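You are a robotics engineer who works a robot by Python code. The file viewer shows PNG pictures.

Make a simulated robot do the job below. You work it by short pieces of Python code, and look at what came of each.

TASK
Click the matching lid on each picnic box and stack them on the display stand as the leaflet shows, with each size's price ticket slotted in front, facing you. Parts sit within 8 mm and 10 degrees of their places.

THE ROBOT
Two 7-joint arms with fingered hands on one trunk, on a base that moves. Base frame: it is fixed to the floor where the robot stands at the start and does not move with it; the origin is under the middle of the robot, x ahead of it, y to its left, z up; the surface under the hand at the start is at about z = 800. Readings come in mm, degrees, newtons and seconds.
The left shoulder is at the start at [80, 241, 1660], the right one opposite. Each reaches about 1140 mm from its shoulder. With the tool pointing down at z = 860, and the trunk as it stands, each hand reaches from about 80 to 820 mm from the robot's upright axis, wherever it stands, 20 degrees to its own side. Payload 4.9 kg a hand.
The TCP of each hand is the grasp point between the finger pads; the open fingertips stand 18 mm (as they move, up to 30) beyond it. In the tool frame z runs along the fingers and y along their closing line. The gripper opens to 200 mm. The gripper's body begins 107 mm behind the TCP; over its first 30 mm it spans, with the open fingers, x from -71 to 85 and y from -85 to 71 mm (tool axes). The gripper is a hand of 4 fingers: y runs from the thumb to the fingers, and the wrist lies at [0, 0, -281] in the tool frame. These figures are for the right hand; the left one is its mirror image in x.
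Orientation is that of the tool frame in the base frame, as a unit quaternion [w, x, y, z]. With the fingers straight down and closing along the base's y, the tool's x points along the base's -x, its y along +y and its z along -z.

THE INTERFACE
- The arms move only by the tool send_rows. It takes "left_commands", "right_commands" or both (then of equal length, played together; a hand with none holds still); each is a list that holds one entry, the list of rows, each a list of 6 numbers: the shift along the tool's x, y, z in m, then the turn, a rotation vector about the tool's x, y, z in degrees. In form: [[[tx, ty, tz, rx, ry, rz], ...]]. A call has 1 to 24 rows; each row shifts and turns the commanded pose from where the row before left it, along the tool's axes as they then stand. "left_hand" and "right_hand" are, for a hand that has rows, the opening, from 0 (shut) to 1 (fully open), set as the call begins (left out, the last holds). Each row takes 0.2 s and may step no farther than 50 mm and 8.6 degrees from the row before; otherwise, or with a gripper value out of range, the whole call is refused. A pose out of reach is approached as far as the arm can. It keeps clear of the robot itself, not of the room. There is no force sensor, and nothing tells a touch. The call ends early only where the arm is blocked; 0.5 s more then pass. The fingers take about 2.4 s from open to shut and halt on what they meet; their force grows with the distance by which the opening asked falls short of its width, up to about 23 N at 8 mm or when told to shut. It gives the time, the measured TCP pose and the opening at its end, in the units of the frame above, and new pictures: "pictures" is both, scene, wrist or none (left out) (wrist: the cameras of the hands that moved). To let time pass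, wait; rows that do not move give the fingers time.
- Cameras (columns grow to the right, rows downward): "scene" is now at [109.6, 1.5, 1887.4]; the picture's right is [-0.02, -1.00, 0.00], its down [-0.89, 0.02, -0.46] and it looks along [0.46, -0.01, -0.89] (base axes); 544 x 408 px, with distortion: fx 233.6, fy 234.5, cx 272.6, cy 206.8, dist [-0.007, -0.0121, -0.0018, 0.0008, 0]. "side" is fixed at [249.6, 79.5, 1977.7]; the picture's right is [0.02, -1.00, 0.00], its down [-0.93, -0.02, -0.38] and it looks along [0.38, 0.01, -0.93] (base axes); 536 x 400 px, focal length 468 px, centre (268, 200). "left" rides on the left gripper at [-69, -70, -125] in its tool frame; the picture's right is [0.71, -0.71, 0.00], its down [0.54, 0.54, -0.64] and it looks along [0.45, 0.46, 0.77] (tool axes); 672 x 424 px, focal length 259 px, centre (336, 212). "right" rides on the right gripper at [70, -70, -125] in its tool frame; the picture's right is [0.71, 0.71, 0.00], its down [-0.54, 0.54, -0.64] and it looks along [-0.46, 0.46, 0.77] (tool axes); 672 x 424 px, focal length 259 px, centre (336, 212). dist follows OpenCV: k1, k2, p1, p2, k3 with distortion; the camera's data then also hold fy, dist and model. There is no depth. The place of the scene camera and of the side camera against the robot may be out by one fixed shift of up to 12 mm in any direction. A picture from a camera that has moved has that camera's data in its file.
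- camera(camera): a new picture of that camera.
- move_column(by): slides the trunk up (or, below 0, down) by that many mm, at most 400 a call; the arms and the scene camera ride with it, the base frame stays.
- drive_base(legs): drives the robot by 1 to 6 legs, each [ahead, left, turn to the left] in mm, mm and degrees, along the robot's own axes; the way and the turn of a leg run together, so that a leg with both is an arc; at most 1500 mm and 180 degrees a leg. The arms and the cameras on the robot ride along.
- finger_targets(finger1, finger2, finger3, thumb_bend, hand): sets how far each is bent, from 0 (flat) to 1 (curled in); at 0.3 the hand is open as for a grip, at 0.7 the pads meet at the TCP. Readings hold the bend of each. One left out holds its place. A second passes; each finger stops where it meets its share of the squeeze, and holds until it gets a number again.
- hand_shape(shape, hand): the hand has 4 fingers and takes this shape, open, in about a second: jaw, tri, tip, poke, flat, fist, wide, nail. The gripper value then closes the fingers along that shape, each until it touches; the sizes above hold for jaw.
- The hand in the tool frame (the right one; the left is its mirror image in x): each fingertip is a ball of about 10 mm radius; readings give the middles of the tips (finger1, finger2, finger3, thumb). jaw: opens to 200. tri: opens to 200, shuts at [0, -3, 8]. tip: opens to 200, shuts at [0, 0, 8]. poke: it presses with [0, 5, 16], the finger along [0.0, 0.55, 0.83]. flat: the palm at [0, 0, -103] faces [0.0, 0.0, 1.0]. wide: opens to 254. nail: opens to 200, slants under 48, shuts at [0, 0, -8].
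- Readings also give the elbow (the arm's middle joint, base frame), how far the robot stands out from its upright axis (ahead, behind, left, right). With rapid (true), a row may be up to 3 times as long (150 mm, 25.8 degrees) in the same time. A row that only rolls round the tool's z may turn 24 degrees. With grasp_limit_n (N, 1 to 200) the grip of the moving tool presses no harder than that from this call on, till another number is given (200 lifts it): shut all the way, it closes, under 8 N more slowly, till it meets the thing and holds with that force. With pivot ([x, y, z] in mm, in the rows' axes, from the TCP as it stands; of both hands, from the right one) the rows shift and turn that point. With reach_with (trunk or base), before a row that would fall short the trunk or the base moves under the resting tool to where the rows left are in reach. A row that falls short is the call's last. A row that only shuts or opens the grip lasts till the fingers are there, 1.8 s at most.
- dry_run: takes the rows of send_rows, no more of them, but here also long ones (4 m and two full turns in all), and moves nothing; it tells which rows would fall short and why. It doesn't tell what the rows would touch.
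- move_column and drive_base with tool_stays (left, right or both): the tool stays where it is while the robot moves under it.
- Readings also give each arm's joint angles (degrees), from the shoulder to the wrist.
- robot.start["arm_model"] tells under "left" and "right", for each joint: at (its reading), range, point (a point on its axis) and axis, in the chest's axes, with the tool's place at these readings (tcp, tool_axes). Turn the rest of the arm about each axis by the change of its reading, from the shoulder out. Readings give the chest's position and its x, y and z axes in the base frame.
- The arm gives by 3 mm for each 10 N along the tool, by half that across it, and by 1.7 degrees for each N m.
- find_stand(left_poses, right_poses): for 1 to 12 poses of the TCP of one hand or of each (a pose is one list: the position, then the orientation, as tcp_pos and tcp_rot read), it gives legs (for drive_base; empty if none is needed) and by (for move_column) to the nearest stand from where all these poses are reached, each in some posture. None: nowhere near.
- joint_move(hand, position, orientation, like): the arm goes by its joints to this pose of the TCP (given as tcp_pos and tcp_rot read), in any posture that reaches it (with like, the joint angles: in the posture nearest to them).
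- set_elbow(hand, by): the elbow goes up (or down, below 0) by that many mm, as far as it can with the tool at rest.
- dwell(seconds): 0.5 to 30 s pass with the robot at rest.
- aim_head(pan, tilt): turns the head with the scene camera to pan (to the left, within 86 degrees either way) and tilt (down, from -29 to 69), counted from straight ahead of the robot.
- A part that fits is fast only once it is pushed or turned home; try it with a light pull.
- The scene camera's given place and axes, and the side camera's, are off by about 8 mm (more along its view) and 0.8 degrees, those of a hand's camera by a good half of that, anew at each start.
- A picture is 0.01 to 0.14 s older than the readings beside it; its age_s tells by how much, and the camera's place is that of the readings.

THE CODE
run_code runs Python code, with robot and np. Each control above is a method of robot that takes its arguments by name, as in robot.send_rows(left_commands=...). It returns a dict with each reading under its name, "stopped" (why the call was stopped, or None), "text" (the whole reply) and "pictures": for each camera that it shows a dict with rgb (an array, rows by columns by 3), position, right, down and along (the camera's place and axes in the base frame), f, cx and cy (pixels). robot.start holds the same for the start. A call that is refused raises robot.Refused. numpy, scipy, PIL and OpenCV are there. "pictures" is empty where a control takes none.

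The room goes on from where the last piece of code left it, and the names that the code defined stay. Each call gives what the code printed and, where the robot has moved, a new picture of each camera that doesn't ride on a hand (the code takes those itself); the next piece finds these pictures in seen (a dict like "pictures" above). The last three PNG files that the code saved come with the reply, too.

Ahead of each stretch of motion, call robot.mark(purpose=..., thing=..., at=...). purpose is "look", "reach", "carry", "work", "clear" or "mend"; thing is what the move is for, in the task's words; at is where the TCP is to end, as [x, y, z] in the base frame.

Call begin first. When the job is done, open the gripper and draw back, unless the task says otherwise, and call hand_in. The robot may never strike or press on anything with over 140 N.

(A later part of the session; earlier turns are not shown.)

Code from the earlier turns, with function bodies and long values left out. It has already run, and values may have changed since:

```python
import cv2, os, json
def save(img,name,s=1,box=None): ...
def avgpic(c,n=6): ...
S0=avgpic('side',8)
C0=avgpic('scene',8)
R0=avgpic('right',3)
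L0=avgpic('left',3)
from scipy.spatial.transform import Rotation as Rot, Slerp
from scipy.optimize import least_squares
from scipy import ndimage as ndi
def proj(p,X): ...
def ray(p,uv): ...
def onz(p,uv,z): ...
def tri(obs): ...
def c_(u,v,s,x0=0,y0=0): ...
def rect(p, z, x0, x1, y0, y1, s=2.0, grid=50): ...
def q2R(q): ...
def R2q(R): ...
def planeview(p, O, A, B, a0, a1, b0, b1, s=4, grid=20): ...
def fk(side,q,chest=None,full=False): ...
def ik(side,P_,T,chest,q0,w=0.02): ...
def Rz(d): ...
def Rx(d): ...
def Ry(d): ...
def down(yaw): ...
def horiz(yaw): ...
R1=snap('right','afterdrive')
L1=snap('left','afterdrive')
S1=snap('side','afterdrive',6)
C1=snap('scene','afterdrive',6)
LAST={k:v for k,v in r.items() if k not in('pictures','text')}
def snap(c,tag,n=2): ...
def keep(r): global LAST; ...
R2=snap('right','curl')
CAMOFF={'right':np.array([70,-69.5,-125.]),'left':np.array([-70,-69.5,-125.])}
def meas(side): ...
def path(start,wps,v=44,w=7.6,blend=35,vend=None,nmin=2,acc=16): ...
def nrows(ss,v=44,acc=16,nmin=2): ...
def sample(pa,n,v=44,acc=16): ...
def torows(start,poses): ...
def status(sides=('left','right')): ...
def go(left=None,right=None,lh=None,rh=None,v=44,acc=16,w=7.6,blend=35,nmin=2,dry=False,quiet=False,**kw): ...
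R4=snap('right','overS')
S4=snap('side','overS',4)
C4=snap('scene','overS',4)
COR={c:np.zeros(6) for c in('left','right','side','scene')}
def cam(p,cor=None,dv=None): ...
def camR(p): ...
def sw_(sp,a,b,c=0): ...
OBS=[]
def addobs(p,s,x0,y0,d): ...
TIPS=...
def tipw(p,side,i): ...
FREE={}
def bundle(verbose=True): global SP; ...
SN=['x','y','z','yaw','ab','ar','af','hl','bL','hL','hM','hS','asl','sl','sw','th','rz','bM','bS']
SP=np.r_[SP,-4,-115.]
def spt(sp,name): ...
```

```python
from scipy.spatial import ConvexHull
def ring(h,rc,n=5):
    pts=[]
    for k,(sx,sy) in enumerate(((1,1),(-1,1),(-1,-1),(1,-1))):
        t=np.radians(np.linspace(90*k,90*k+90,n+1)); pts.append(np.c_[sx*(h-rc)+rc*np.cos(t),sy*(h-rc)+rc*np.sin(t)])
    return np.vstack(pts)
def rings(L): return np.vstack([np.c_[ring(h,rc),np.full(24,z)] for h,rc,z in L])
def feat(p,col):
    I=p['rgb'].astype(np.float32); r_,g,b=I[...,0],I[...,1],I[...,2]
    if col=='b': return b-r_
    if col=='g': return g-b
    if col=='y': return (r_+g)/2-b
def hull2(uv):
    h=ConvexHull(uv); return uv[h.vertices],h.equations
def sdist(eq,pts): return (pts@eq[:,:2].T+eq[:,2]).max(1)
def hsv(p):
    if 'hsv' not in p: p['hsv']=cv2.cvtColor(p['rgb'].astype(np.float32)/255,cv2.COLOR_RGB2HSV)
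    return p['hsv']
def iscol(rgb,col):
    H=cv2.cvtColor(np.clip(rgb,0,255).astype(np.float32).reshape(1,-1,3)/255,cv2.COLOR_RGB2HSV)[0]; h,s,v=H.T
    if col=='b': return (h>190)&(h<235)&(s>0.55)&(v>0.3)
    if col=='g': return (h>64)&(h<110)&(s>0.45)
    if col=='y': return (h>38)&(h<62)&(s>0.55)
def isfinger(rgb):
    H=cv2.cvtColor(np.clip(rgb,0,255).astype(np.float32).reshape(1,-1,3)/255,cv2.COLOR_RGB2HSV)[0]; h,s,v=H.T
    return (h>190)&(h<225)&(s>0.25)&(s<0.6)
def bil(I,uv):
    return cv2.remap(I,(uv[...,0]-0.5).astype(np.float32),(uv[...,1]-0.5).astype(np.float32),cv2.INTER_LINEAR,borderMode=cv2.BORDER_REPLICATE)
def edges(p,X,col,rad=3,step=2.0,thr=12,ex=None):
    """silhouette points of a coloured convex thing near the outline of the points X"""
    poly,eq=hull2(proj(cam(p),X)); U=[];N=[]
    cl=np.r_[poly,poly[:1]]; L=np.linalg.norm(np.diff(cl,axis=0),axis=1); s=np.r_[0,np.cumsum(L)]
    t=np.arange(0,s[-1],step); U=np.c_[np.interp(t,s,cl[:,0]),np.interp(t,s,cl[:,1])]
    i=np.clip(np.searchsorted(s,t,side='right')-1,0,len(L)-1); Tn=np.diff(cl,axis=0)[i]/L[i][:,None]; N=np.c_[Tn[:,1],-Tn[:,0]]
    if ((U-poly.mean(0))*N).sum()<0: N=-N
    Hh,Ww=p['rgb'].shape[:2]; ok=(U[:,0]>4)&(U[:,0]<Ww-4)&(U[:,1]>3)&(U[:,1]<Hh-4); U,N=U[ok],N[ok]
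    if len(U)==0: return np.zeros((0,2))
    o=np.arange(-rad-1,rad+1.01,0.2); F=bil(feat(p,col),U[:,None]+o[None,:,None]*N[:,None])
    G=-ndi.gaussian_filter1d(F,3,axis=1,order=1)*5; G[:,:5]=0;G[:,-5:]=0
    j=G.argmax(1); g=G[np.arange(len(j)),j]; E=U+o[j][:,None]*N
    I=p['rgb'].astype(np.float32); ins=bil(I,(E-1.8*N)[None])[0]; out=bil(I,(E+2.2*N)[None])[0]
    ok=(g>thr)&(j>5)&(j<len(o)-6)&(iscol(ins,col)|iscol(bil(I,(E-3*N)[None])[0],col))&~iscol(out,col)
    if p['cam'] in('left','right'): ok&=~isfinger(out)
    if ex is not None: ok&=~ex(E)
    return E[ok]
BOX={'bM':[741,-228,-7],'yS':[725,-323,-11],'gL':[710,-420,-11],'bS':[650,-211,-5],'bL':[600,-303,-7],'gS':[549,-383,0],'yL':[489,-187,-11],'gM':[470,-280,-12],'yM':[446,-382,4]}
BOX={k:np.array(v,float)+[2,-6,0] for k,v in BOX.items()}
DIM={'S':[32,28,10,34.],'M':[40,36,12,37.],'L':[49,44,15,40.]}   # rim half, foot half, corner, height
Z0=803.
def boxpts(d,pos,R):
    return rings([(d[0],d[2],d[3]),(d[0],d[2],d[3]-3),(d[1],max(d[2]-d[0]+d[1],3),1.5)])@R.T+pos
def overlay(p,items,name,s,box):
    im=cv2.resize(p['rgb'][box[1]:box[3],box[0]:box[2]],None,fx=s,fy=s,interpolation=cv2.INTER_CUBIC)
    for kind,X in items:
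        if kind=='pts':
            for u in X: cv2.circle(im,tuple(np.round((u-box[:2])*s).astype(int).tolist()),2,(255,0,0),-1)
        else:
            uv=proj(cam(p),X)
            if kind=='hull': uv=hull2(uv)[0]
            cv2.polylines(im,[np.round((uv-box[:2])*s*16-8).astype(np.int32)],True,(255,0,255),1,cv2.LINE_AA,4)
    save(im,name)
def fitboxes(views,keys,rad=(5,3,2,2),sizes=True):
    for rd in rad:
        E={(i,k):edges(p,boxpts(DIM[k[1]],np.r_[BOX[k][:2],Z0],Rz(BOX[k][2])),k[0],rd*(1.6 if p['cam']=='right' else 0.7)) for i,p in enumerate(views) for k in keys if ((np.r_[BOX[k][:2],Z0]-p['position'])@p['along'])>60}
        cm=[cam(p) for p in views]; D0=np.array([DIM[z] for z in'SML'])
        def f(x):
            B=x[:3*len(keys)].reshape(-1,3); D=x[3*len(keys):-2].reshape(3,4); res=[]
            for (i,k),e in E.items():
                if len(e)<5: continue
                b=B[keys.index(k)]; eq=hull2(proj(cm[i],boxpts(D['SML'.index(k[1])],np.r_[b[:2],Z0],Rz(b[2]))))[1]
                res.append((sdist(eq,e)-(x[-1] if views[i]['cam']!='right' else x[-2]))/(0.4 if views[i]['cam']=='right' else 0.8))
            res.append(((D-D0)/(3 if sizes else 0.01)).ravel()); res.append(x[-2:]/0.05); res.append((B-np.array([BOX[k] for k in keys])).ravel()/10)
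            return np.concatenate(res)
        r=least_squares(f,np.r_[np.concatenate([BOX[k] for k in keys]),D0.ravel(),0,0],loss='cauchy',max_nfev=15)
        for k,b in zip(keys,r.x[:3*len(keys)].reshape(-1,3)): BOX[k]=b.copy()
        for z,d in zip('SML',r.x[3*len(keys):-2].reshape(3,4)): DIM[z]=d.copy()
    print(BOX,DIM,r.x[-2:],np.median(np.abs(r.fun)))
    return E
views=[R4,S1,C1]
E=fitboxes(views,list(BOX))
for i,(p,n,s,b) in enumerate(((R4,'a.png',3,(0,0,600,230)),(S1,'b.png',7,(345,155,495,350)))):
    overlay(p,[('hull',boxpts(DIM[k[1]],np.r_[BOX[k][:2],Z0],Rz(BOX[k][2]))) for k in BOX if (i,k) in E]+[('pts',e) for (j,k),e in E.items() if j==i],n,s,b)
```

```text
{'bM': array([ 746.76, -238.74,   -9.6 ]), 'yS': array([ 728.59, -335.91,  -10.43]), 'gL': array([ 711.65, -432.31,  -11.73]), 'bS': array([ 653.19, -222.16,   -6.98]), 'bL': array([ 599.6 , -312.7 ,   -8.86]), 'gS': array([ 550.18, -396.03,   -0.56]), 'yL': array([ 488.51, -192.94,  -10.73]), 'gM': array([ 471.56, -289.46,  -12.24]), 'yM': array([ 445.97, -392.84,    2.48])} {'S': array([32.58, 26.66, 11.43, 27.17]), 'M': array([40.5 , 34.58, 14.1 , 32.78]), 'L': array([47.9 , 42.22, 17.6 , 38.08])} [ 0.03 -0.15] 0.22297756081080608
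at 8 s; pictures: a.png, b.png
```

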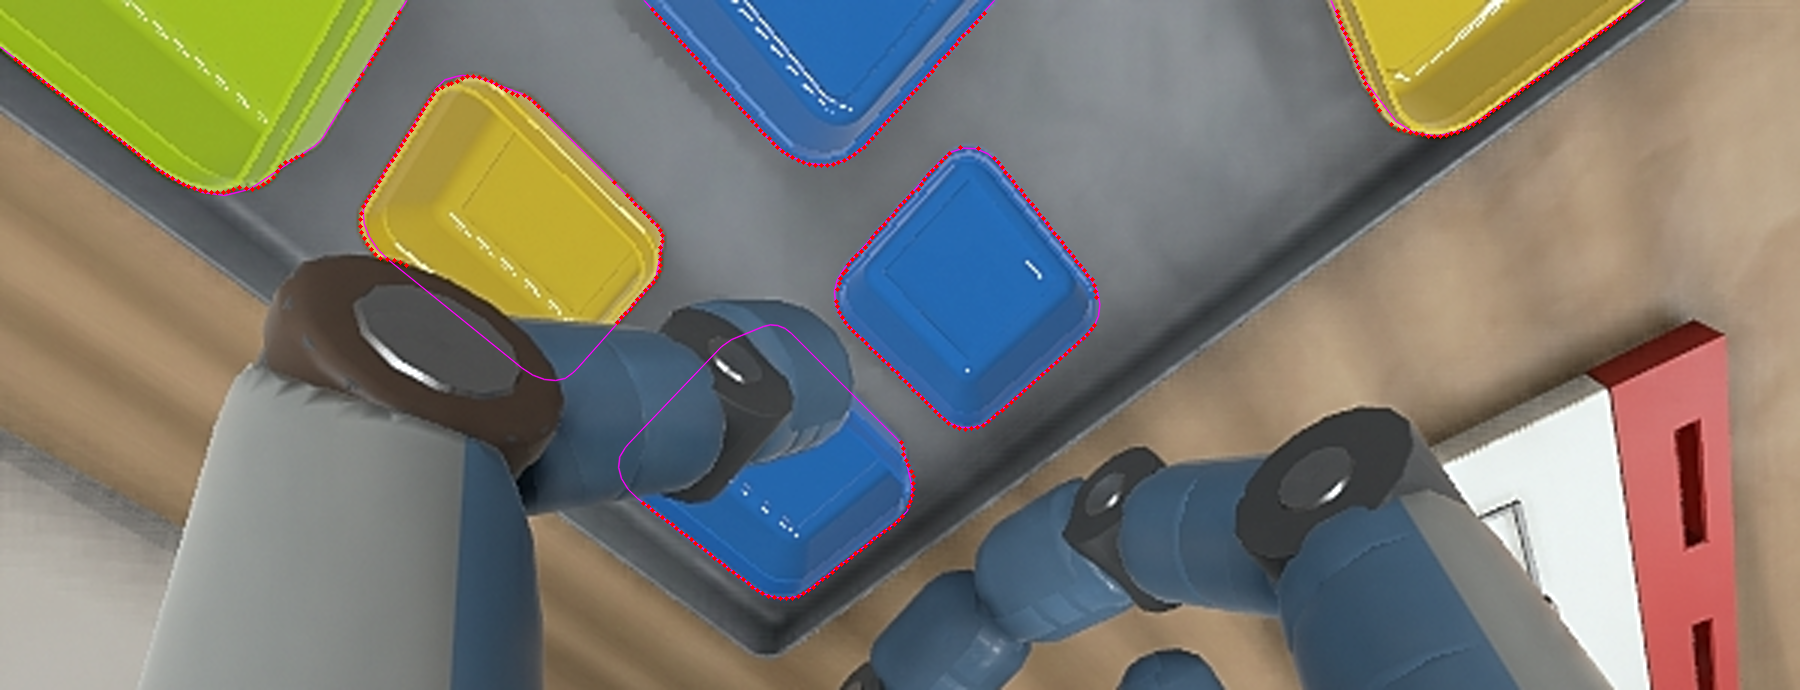

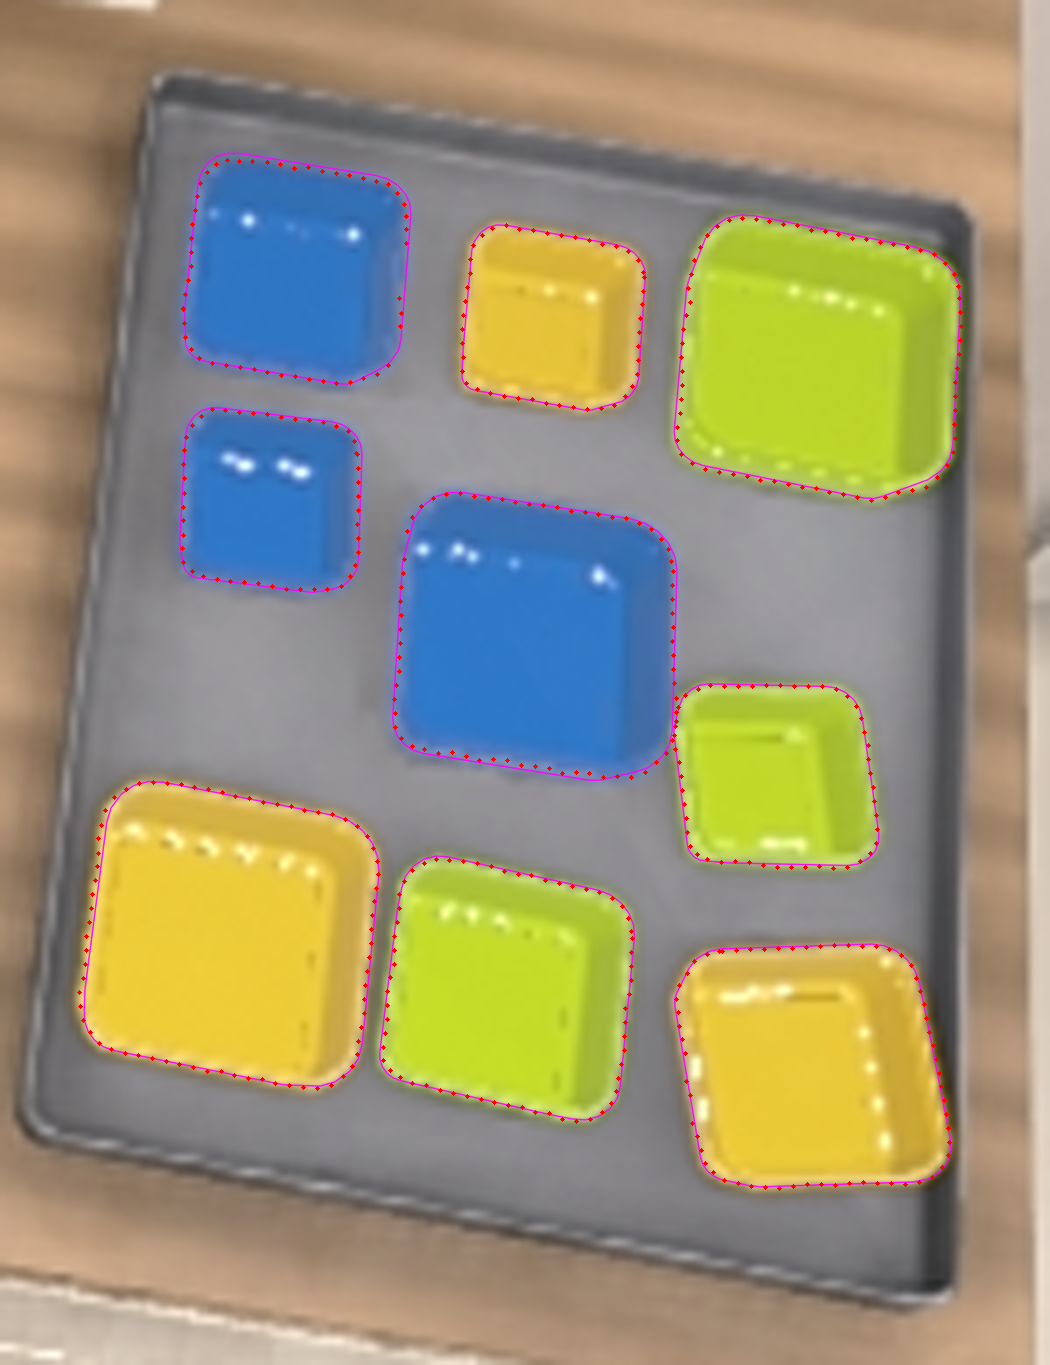

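```python
def toolof(p):
    s_=p['cam']; c=cam(p,np.zeros(6))
    RC={'right':Rot.from_rotvec(np.radians([-37.95,-15.68,43.08])).as_matrix(),'left':Rot.from_rotvec(np.radians([-37.95,15.68,-43.08])).as_matrix()}[s_]
    T=camR(c)@RC.T; return c['position']-T@CAMOFF[s_],T
def onplane(p,uv,O,n):
    c=cam(p); d=ray(c,uv); t=((O-c['position'])@n)/(d@n); return c['position']+d*t[:,None]
for p,L in ((R0,[('f1',(1147,193),(1075,66)),('th',(188,187),(260,60))]),(R2,[('f1',(947,276),(815,247)),('th',(290,222),(488,238))]),(R4,[('f1',(876,318),(740,325)),('th',(294,223),(488,239))])):
    O,T=toolof(p)
    for nm,j2,j3 in L:
        out=[]
        for uv,hw in((j2,11.5),(j3,10.5)):
            n=-T[:,1] if nm=='f1' else T[:,0]
            out.append(T.T@(onplane(p,[np.array(uv)/2],O+hw*n,n)[0]-O))
        print(p['tag'],nm,p['r']['right_bend'],out,p['r']['right_fingertips'][0 if nm=='f1' else 3])
def ball(c,r=10,n=150):
    i=np.arange(n)+.5; ph=np.arccos(1-2*i/n); th=np.pi*(1+5**.5)*i
    return c+r*np.c_[np.cos(th)*np.sin(ph),np.sin(th)*np.sin(ph),np.cos(ph)]
for p,n in((R4,'a.png'),(R2,'b.png')):
    O,T=toolof(p); overlay(p,[('hull',ball(O+T@np.array(t))) for t in p['r']['right_fingertips']],n,5,(200,80,460,300))
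```

```text
start f1 [0.3, 0.3, 0.3, 0.3] [array([ 93.55, -11.5 , -54.55]), array([107.29, -10.5 , -13.91])] [109.4, 0.3, 7.9]
start th [0.3, 0.3, 0.3, 0.3] [array([ 11.5 , -94.37, -57.51]), array([  10.5 , -107.7 ,  -19.42])] [0.0, -109.8, 8.3]
curl f1 [0.6, 0.5, 0.6, 0.53] [array([ 71.58, -11.5 , -44.79]), array([ 56.13, -10.5 ,  -3.88])] [35.9, 0.2, 9.1]
curl th [0.6, 0.5, 0.6, 0.53] [array([ 11.5 , -85.84, -51.84]), array([ 10.5 , -65.34, -17.1 ])] [0.1, -51.9, 8.3]
overS f1 [0.75, 0.53, 0.75, 0.53] [array([ 59.57, -11.5 , -43.03]), array([ 32.61, -10.5 , -11.  ])] [6.7, 0.1, -6.8]
overS th [0.75, 0.53, 0.75, 0.53] [array([ 11.5 , -85.5 , -51.52]), array([ 10.5 , -65.24, -17.45])] [0.1, -52.2, 7.6]
at 8 s; pictures: a.png, b.png
```

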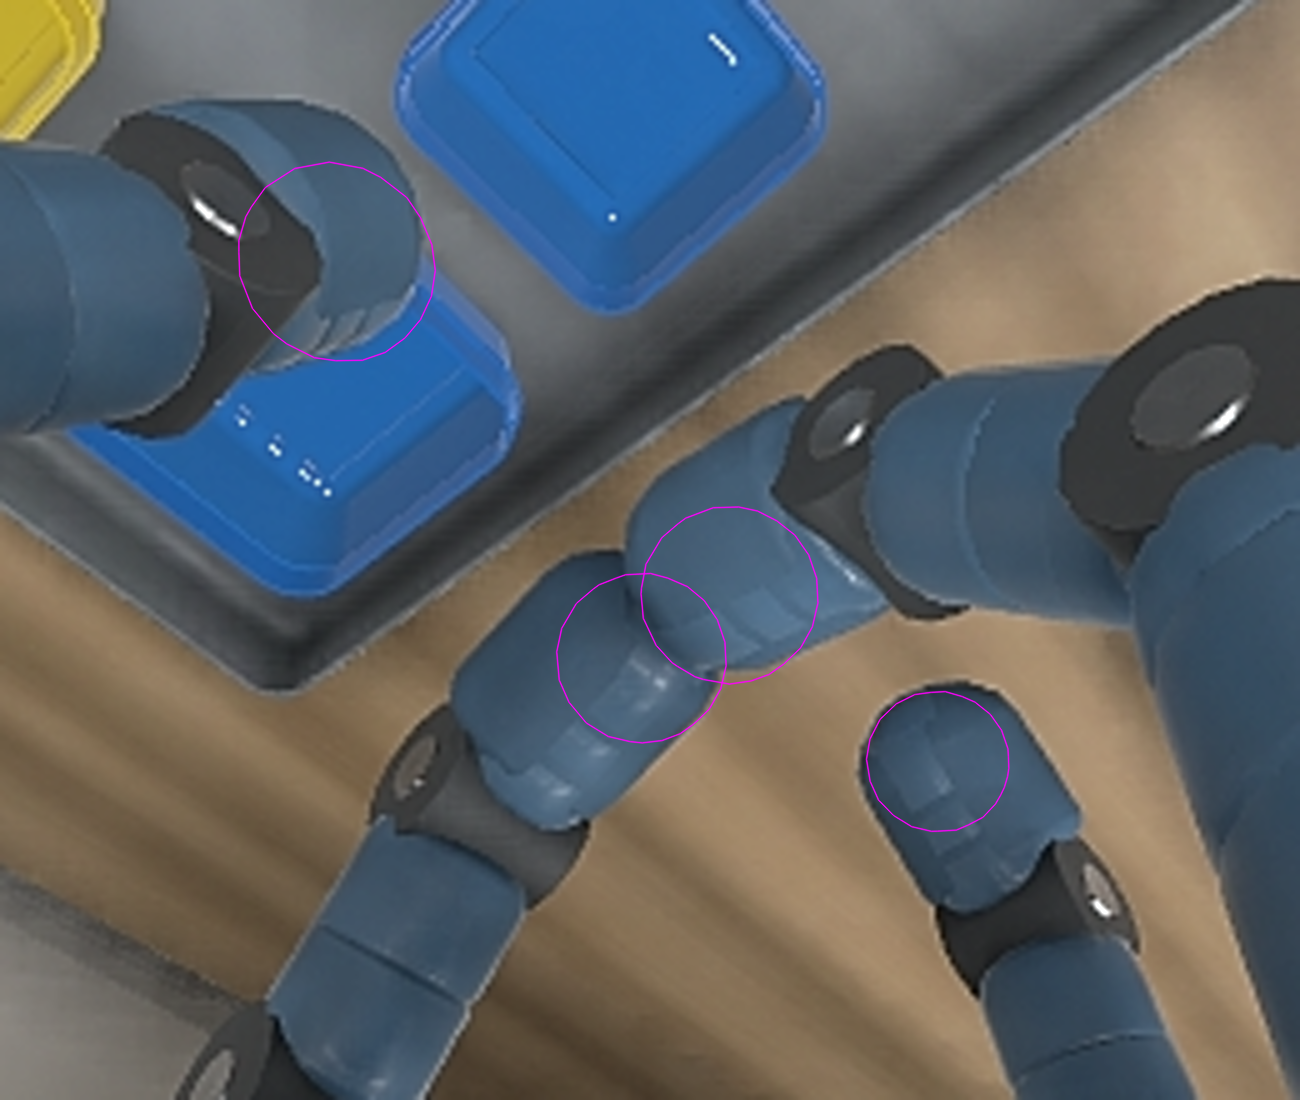

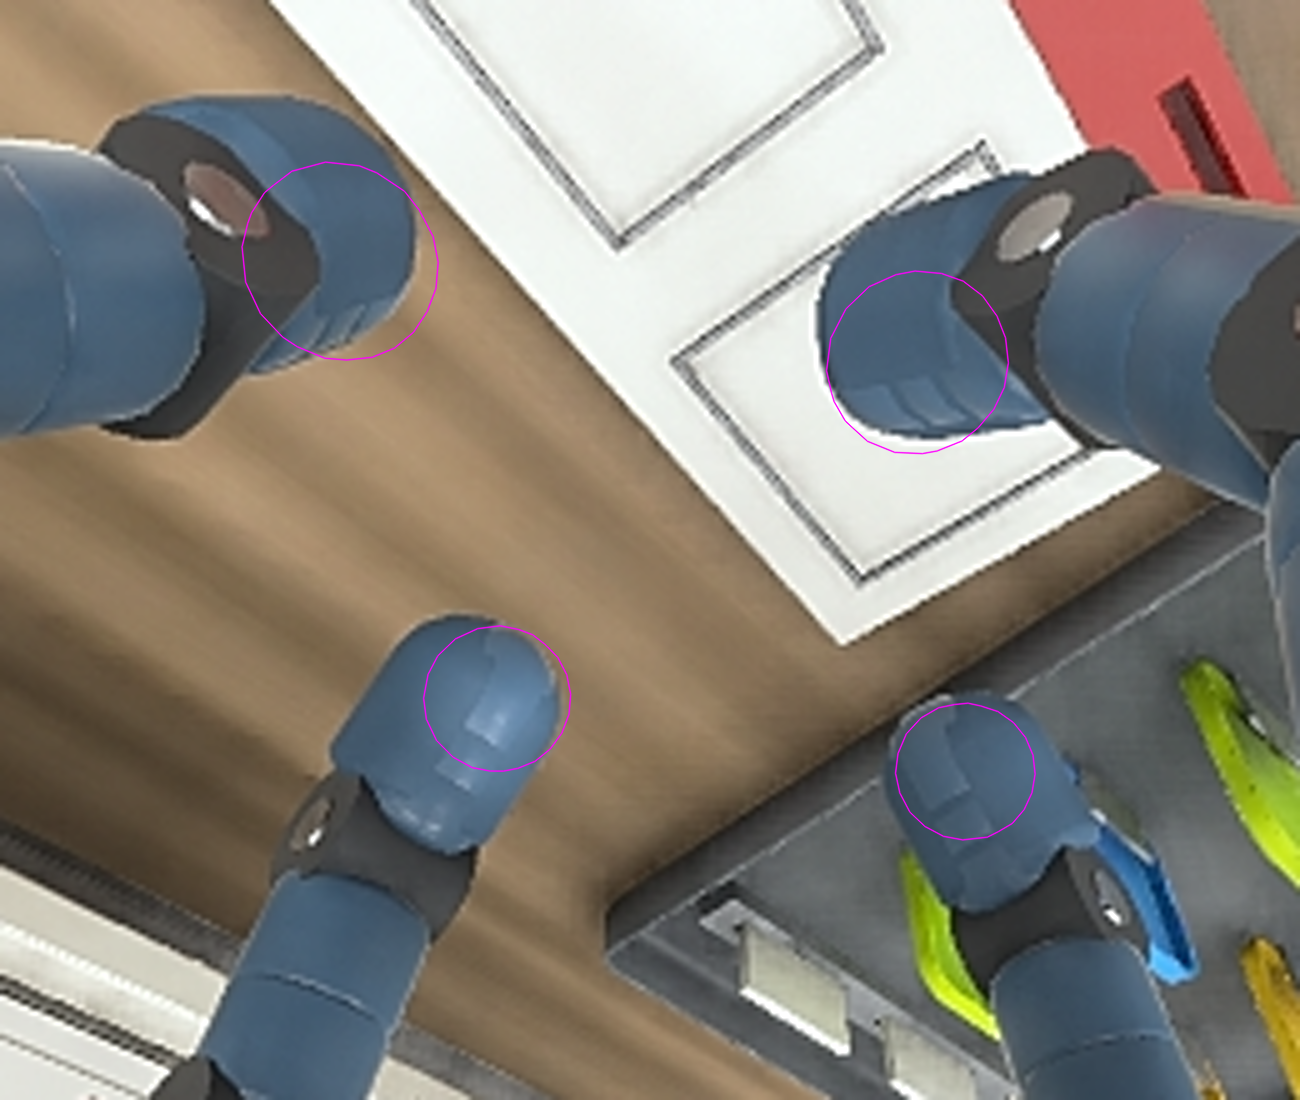

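```python
r=keep(robot.hand_shape(shape='poke',hand='right')); status(['right'])
R5=snap('right','poke'); save(R5['rgb'],'a.png',2)
```

```text
right t 9.5 pos [ 655.2 -201.   960.1] err [ 0.2 -1.   0.1] rot err [0.   0.11 0.07] w 0.0 poke bend [0.75, 0.75, 0.75, 0.85] 
   tips [[32.9, -0.2, -36.8], [-0.1, 33.6, -36.9], [-33.3, -0.2, -36.9], [0.2, 1.4, 7.3]] q [-17.0, 15.2, 25.4, 89.4, -6.7, -103.0, -103.9] chest z 1609.8
at 10 s; pictures: scene, side, a.png
```

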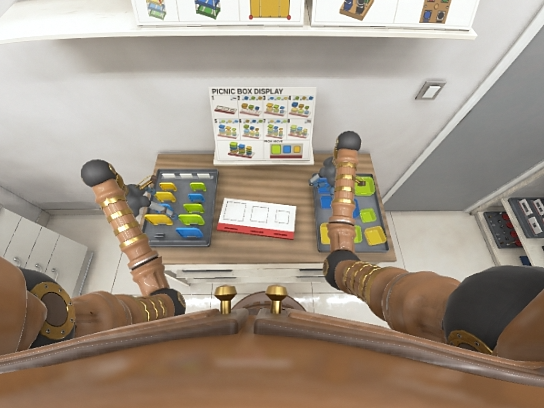

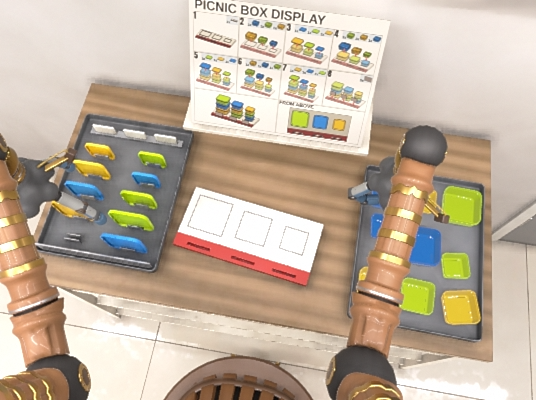

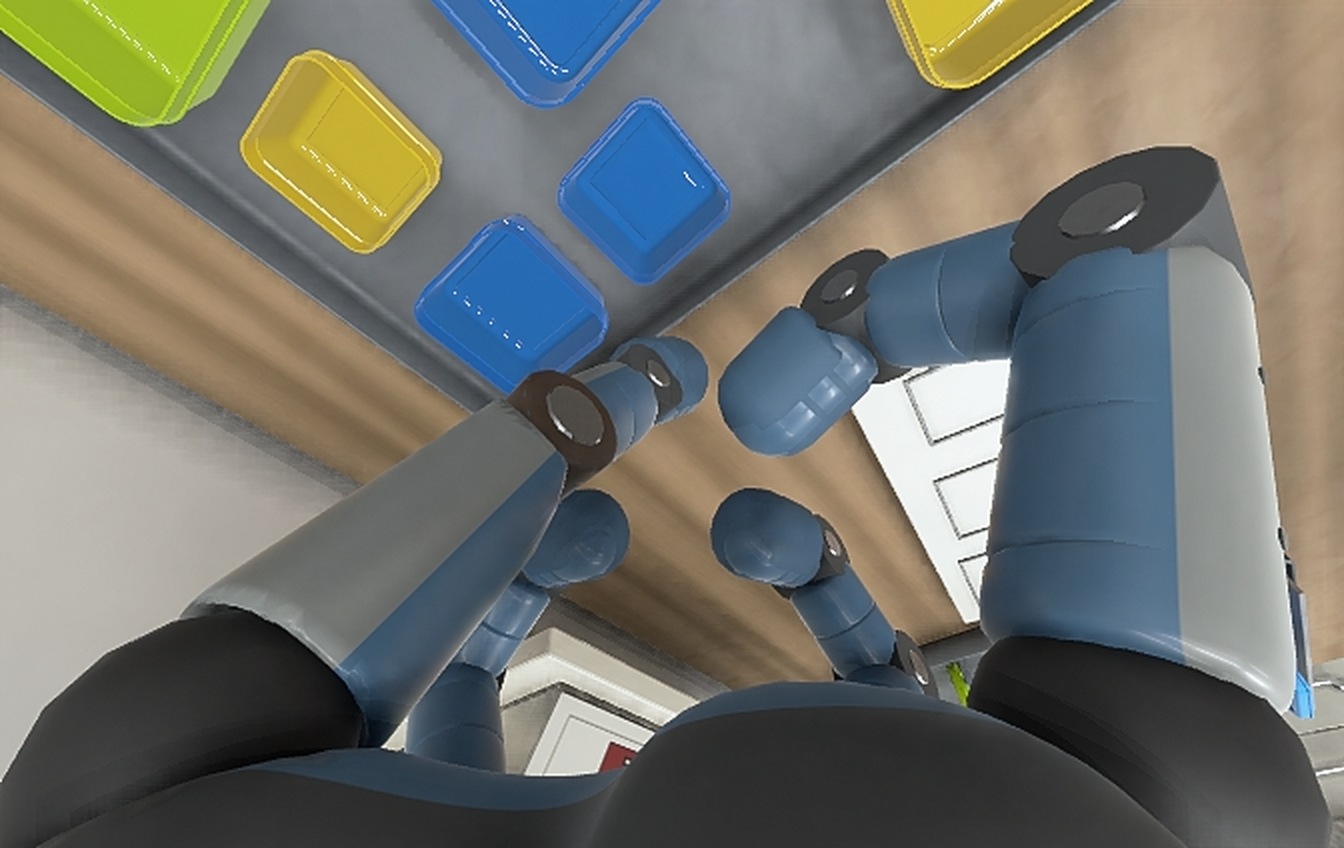

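```python
def bend(r_): return 0.3+(110-r_)/250
r=keep(robot.finger_targets(finger2=bend(47),thumb_bend=bend(47),hand='right')); status(['right'])
R6=snap('right','pinchopen'); save(R6['rgb'],'a.png',2)
E=fitboxes([R4,R5,R6,S1,C1],list(BOX),rad=(2,2))
def fingerpts(r_,thumb=False):
    J=np.array([[r_,8],[r_+14+max(0,52-r_)*0.15,-14],[85-max(0,52-r_)*0.45+max(0,r_-52)*0.15,-50],[57,-115]])
    return np.vstack([np.linspace(a,b,8) for a,b in zip(J[:-1],J[1:])])
def sdbox(X,c,yaw,h,rc,ztop):
    Y=(X-np.r_[c[:2],0])@Rz(yaw); q=np.abs(Y[:,:2])-(h-rc)
    d=np.linalg.norm(np.maximum(q,0),axis=1)+np.minimum(q.max(1),0)-rc; dz=Y[:,2]-ztop
    return np.hypot(np.maximum(d,0),np.maximum(dz,0))+np.minimum(np.maximum(d,dz),0)
def clear(key,P_,T,r2,rt,left):
    out={}
    for nm,sg,r_ in(('f2',1,r2),('th',-1,rt)):
        F=fingerpts(r_); X=P_+np.outer(F[:,0]*sg,T[:,1])+np.outer(F[:,1],T[:,2])
        ds={k:sdbox(X,BOX[k],BOX[k][2],DIM[k[1]][0],DIM[k[1]][2],Z0+DIM[k[1]][3]).min()-11 for k in left if k!=key}
        k=min(ds,key=ds.get) if ds else None
        Y=(X-TRAY[0])@Rz(TRAY[1]); low=X[:,2]<835
        tr=np.min(np.hypot(np.min(np.array(TRAY[2])-np.abs(Y[:,:2]),axis=1),np.maximum(X[:,2]-825,0)))-11
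        out[nm]=(k,round(float(ds[k]),1) if k else None,'tray',round(float(tr),1))
    return out
cs=onz(cam(S1),[c_(155,70,7,345,155),c_(975,203,7,345,155),c_(953,1310,7,345,155),c_(15,1135,7,345,155)],825); print(cs)
TRAY=(cs.mean(0),-9.1,[np.linalg.norm(cs[0]-cs[3])/2-3,np.linalg.norm(cs[0]-cs[1])/2-3]); print(TRAY)
b=BOX['bS']
for dx in(0,6,10,14,18):
    for r_ in(44,47):
        P_=np.r_[b[:2],Z0+DIM['S'][3]-8+8]+Rz(b[2])@[dx,0,0]
        print(dx,r_,clear('bS',P_,down(b[2]+90),r_,r_,list(BOX)))
print('front-back',clear('bS',np.r_[b[:2],830],down(b[2]),45,45,list(BOX)))
for k in('gM','yL'):
    b=BOX[k]; print(k,clear(k,np.r_[b[:2],Z0+DIM[k[1]][3]],down(b[2]),DIM[k[1]][0]+15,DIM[k[1]][0]+15,list(BOX)))
```

```text
right t 10.8 pos [ 655.2 -201.   960. ] err [ 0.2 -1.   0. ] rot err [0.   0.11 0.07] w 61.8 fingers bend [0.75, 0.78, 0.75, 0.31] 
   tips [[34.9, 0.0, -38.6], [0.2, 20.9, -29.4], [-34.7, 0.3, -38.9], [-0.2, -39.0, 17.5]] q [-17.0, 15.2, 25.4, 89.4, -6.7, -103.0, -103.9] chest z 1609.8
{'bM': array([ 746.7 , -238.35,   -9.53]), 'yS': array([ 727.75, -335.4 ,  -10.48]), 'gL': array([ 710.74, -431.9 ,  -11.67]), 'bS': array([ 651.66, -222.27,   -6.91]), 'bL': array([ 598.75, -312.18,   -8.88]), 'gS': array([ 549.94, -395.66,   -1.11]), 'yL': array([ 488.41, -192.74,  -10.82]), 'gM': array([ 471.79, -289.89,  -12.49]), 'yM': array([ 446.3 , -393.41,    2.37])} {'S': array([31.74, 26.21, 10.55, 29.32]), 'M': array([40.06, 34.36, 13.72, 31.2 ]), 'L': array([47.4 , 41.71, 17.34, 38.13])} [0.62 0.01] 0.45961944890399314
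[[ 832.08 -191.67  825.  ]
 [ 778.39 -505.18  825.  ]
 [ 365.38 -431.04  825.  ]
 [ 419.7  -115.49  825.  ]]
(array([ 598.89, -310.84,  825.  ]), -9.1, [np.float64(206.67705126624818), np.float64(156.03869536031428)])
0 44 {'f2': ('bM', 49.5, 'tray', 2.1), 'th': ('bL', -12.1, 'tray', 93.2)}
0 47 {'f2': ('bM', 50.4, 'tray', -0.3), 'th': ('bL', -12.9, 'tray', 96.2)}
6 44 {'f2': ('bM', 43.7, 'tray', 1.9), 'th': ('bL', -8.2, 'tray', 93.0)}
6 47 {'f2': ('bM', 44.7, 'tray', -0.5), 'th': ('bL', -9.4, 'tray', 96.0)}
10 44 {'f2': ('bM', 40.0, 'tray', 1.8), 'th': ('bL', -5.2, 'tray', 92.8)}
10 47 {'f2': ('bM', 41.0, 'tray', -0.7), 'th': ('bL', -6.1, 'tray', 95.8)}
14 44 {'f2': ('bM', 36.2, 'tray', 1.7), 'th': ('bL', -1.7, 'tray', 92.7)}
14 47 {'f2': ('bM', 37.3, 'tray', -0.8), 'th': ('bL', -2.5, 'tray', 95.7)}
18 44 {'f2': ('bM', 32.4, 'tray', 1.6), 'th': ('bL', 2.0, 'tray', 92.5)}
18 47 {'f2': ('bM', 33.6, 'tray', -0.9), 'th': ('bL', 1.3, 'tray', 95.5)}
front-back {'f2': ('bM', -8.2, 'tray', 47.4), 'th': ('bL', 36.6, 'tray', 50.9)}
gM {'f2': ('bL', 3.4, 'tray', 121.8), 'th': ('yL', 42.4, 'tray', 9.0)}
yL {'f2': ('bL', 44.9, 'tray', 48.3), 'th': ('gM', 56.6, 'tray', 7.4)}
at 11 s; pictures: scene, side, a.png
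```

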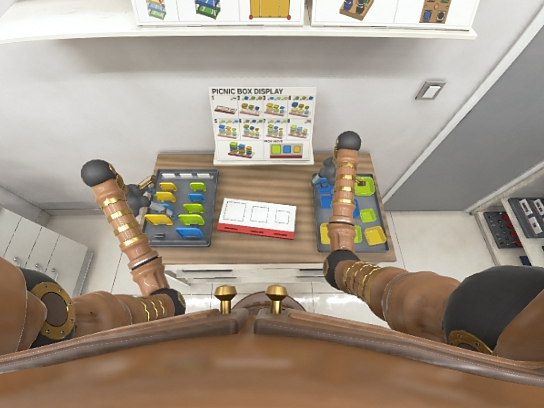

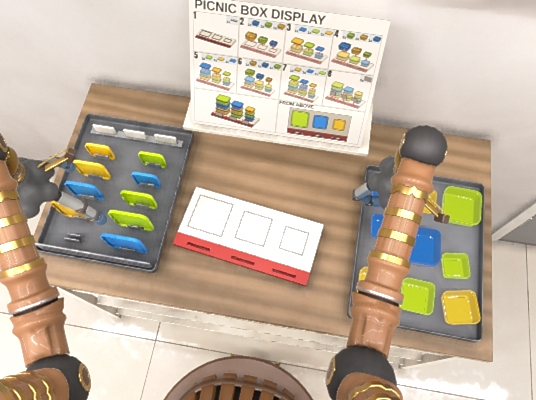

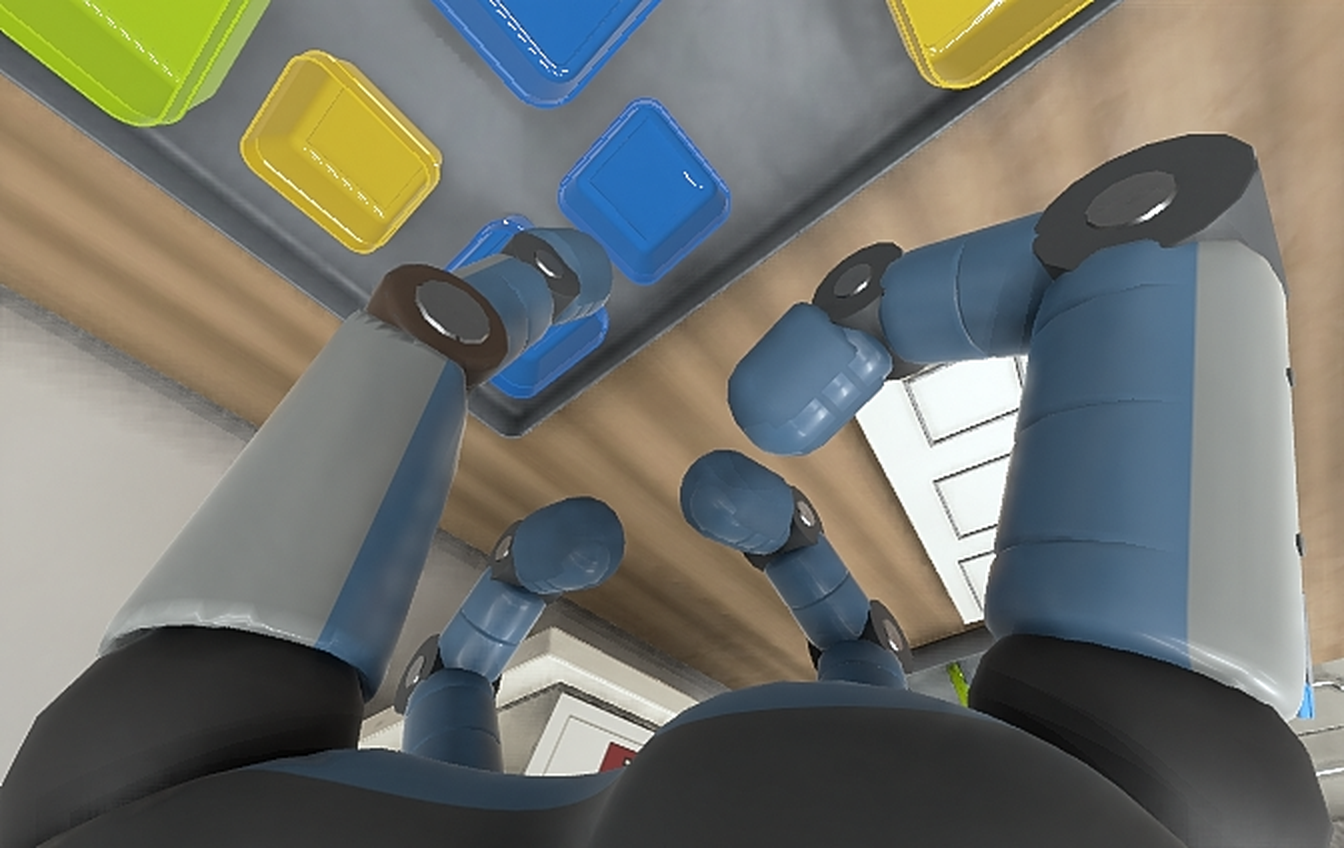

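```python
R5['dv']=R4['dv'];R6['dv']=R4['dv']
DIM={'S':np.array([32.58,26.66,11.43,27.17]),'M':np.array([40.5,34.58,14.1,32.78]),'L':np.array([47.9,42.22,17.6,38.08])}
E=fitboxes([R4,R5,S1,C1],list(BOX),rad=(2,2))
b=BOX['bS']
Tg=Rz(b[2])@Ry(-6)@down(0); print(Tg[:,2])
ballc=np.r_[b[:2],821]+Rz(b[2])@[-28.5,0,0]
Pg=ballc-8*Tg[:,2]
robot.mark(purpose='reach',thing='small blue picnic box',at=Pg.round().tolist())
r=keep(robot.finger_targets(finger2=bend(20),thumb_bend=bend(20),hand='right'))
go(right=[(Pg-36*Tg[:,2],Tg)],dry=True)
go(right=[(Pg-36*Tg[:,2],Tg)],acc=22)
R7=snap('right','prebS'); S7=snap('side','prebS',3)
O,T=toolof(R7)
overlay(R7,[('hull',boxpts(DIM[k[1]],np.r_[BOX[k][:2],Z0],Rz(BOX[k][2]))) for k in ('bS','bL','bM','yS','gS')]+[('hull',ball(O+T@np.array(t))) for t in LAST['right_fingertips']],'a.png',2.4,(0,0,672,424))
```

```text
{'bM': array([ 746.37, -238.63,   -9.29]), 'yS': array([ 728.12, -335.94,  -10.6 ]), 'gL': array([ 711.36, -432.34,  -11.74]), 'bS': array([ 652.27, -222.55,   -6.68]), 'bL': array([ 598.85, -312.68,   -8.78]), 'gS': array([ 550.09, -395.98,   -1.21]), 'yL': array([ 488.47, -192.87,  -10.92]), 'gM': array([ 471.75, -289.65,  -12.27]), 'yM': array([ 446.14, -393.  ,    2.64])} {'S': array([31.94, 26.86, 10.99, 28.75]), 'M': array([40.43, 34.18, 14.63, 31.34]), 'L': array([47.66, 41.77, 17.48, 37.44])} [ 0.38 -0.03] 0.4789426188419814
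[ 0.1  -0.01 -0.99]
14 rows: every row is in reach
right fingertips at the last pose, as now bent (base frame): [[619.0, -184.0, 904.0], [618.0, -219.0, 890.0], [611.0, -253.0, 904.0], [603.0, -217.0, 858.0]]
right t 15.3 pos [ 618.5 -219.6  865.4] err [-0.9  -0.9   0.64] rot err [-0.03  0.24 -0.14] w 43.6 fingers bend [0.75, 0.66, 0.75, 0.67] 
   tips [[34.9, 0.0, -38.6], [-0.1, 20.6, 8.3], [-34.7, 0.3, -38.9], [0.2, -15.6, 6.0]] q [-24.3, 7.2, 35.0, 86.4, -2.7, -86.5, -13.6] chest z 1609.8
at 15 s; pictures: scene, side, a.png
```

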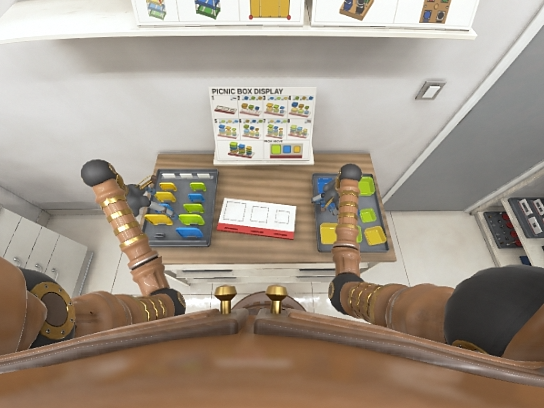

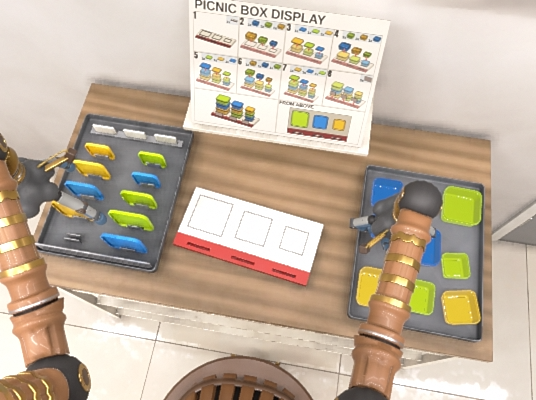

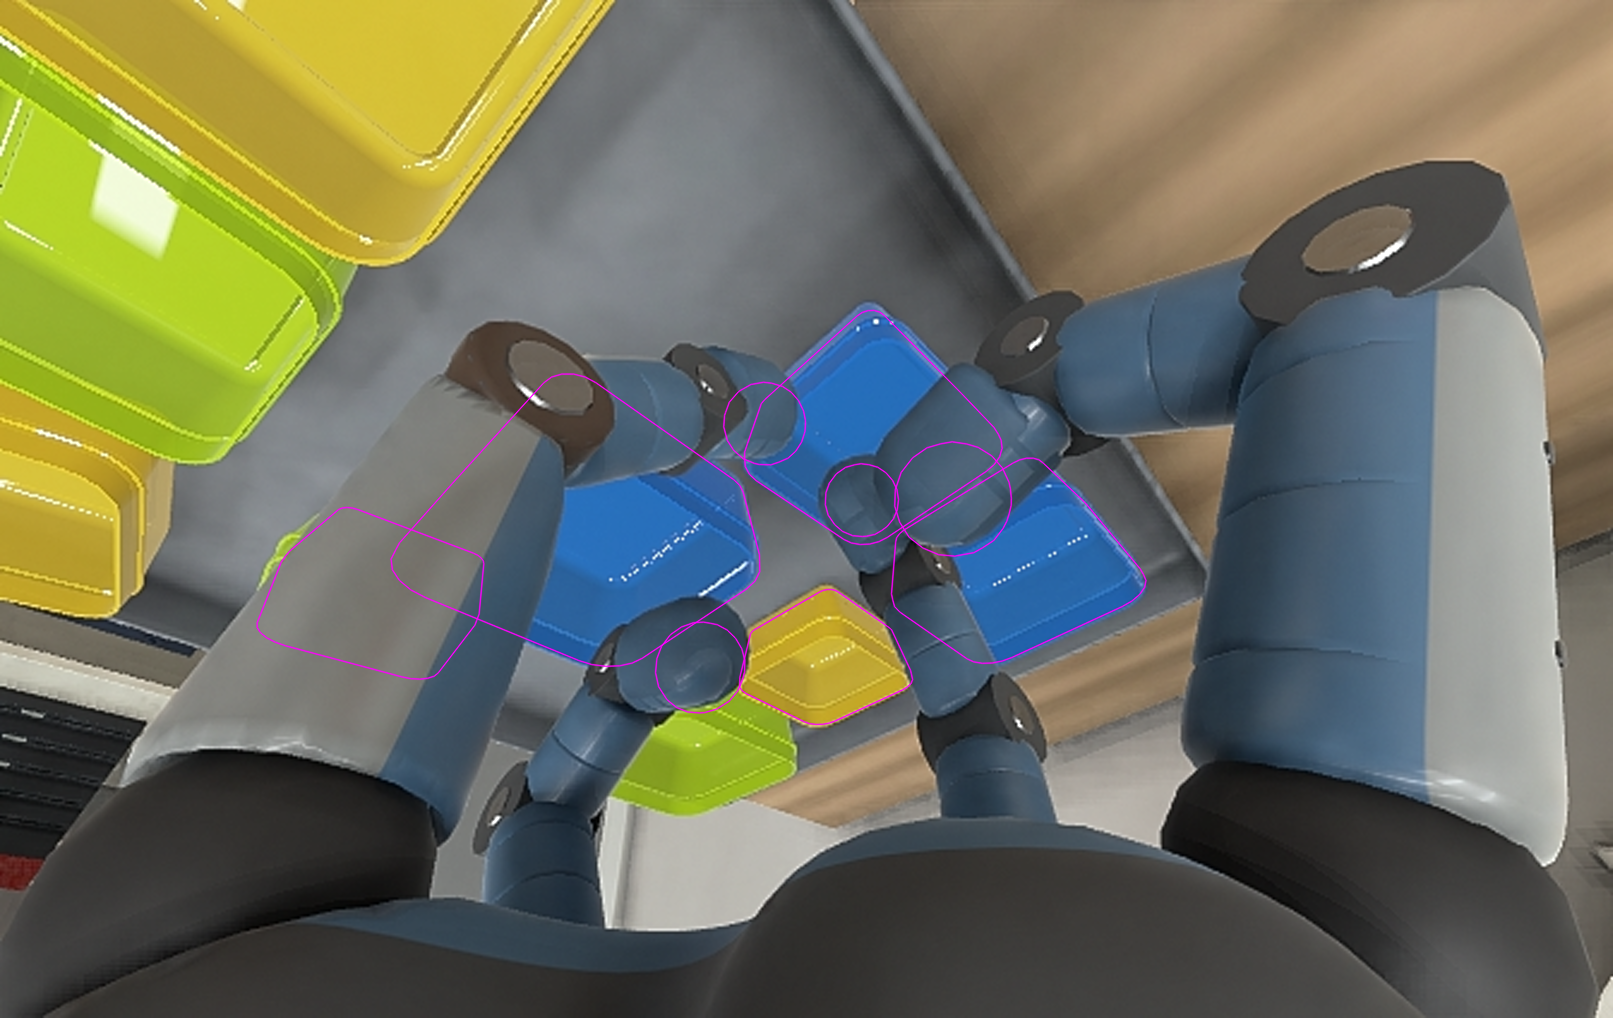

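```python
save(R7['rgb'],'a.png',6,(0,0,260,265))
save(R7['rgb'],'b.png',6,(280,110,500,350))
```

```text
at 15 s; pictures: a.png, b.png
```

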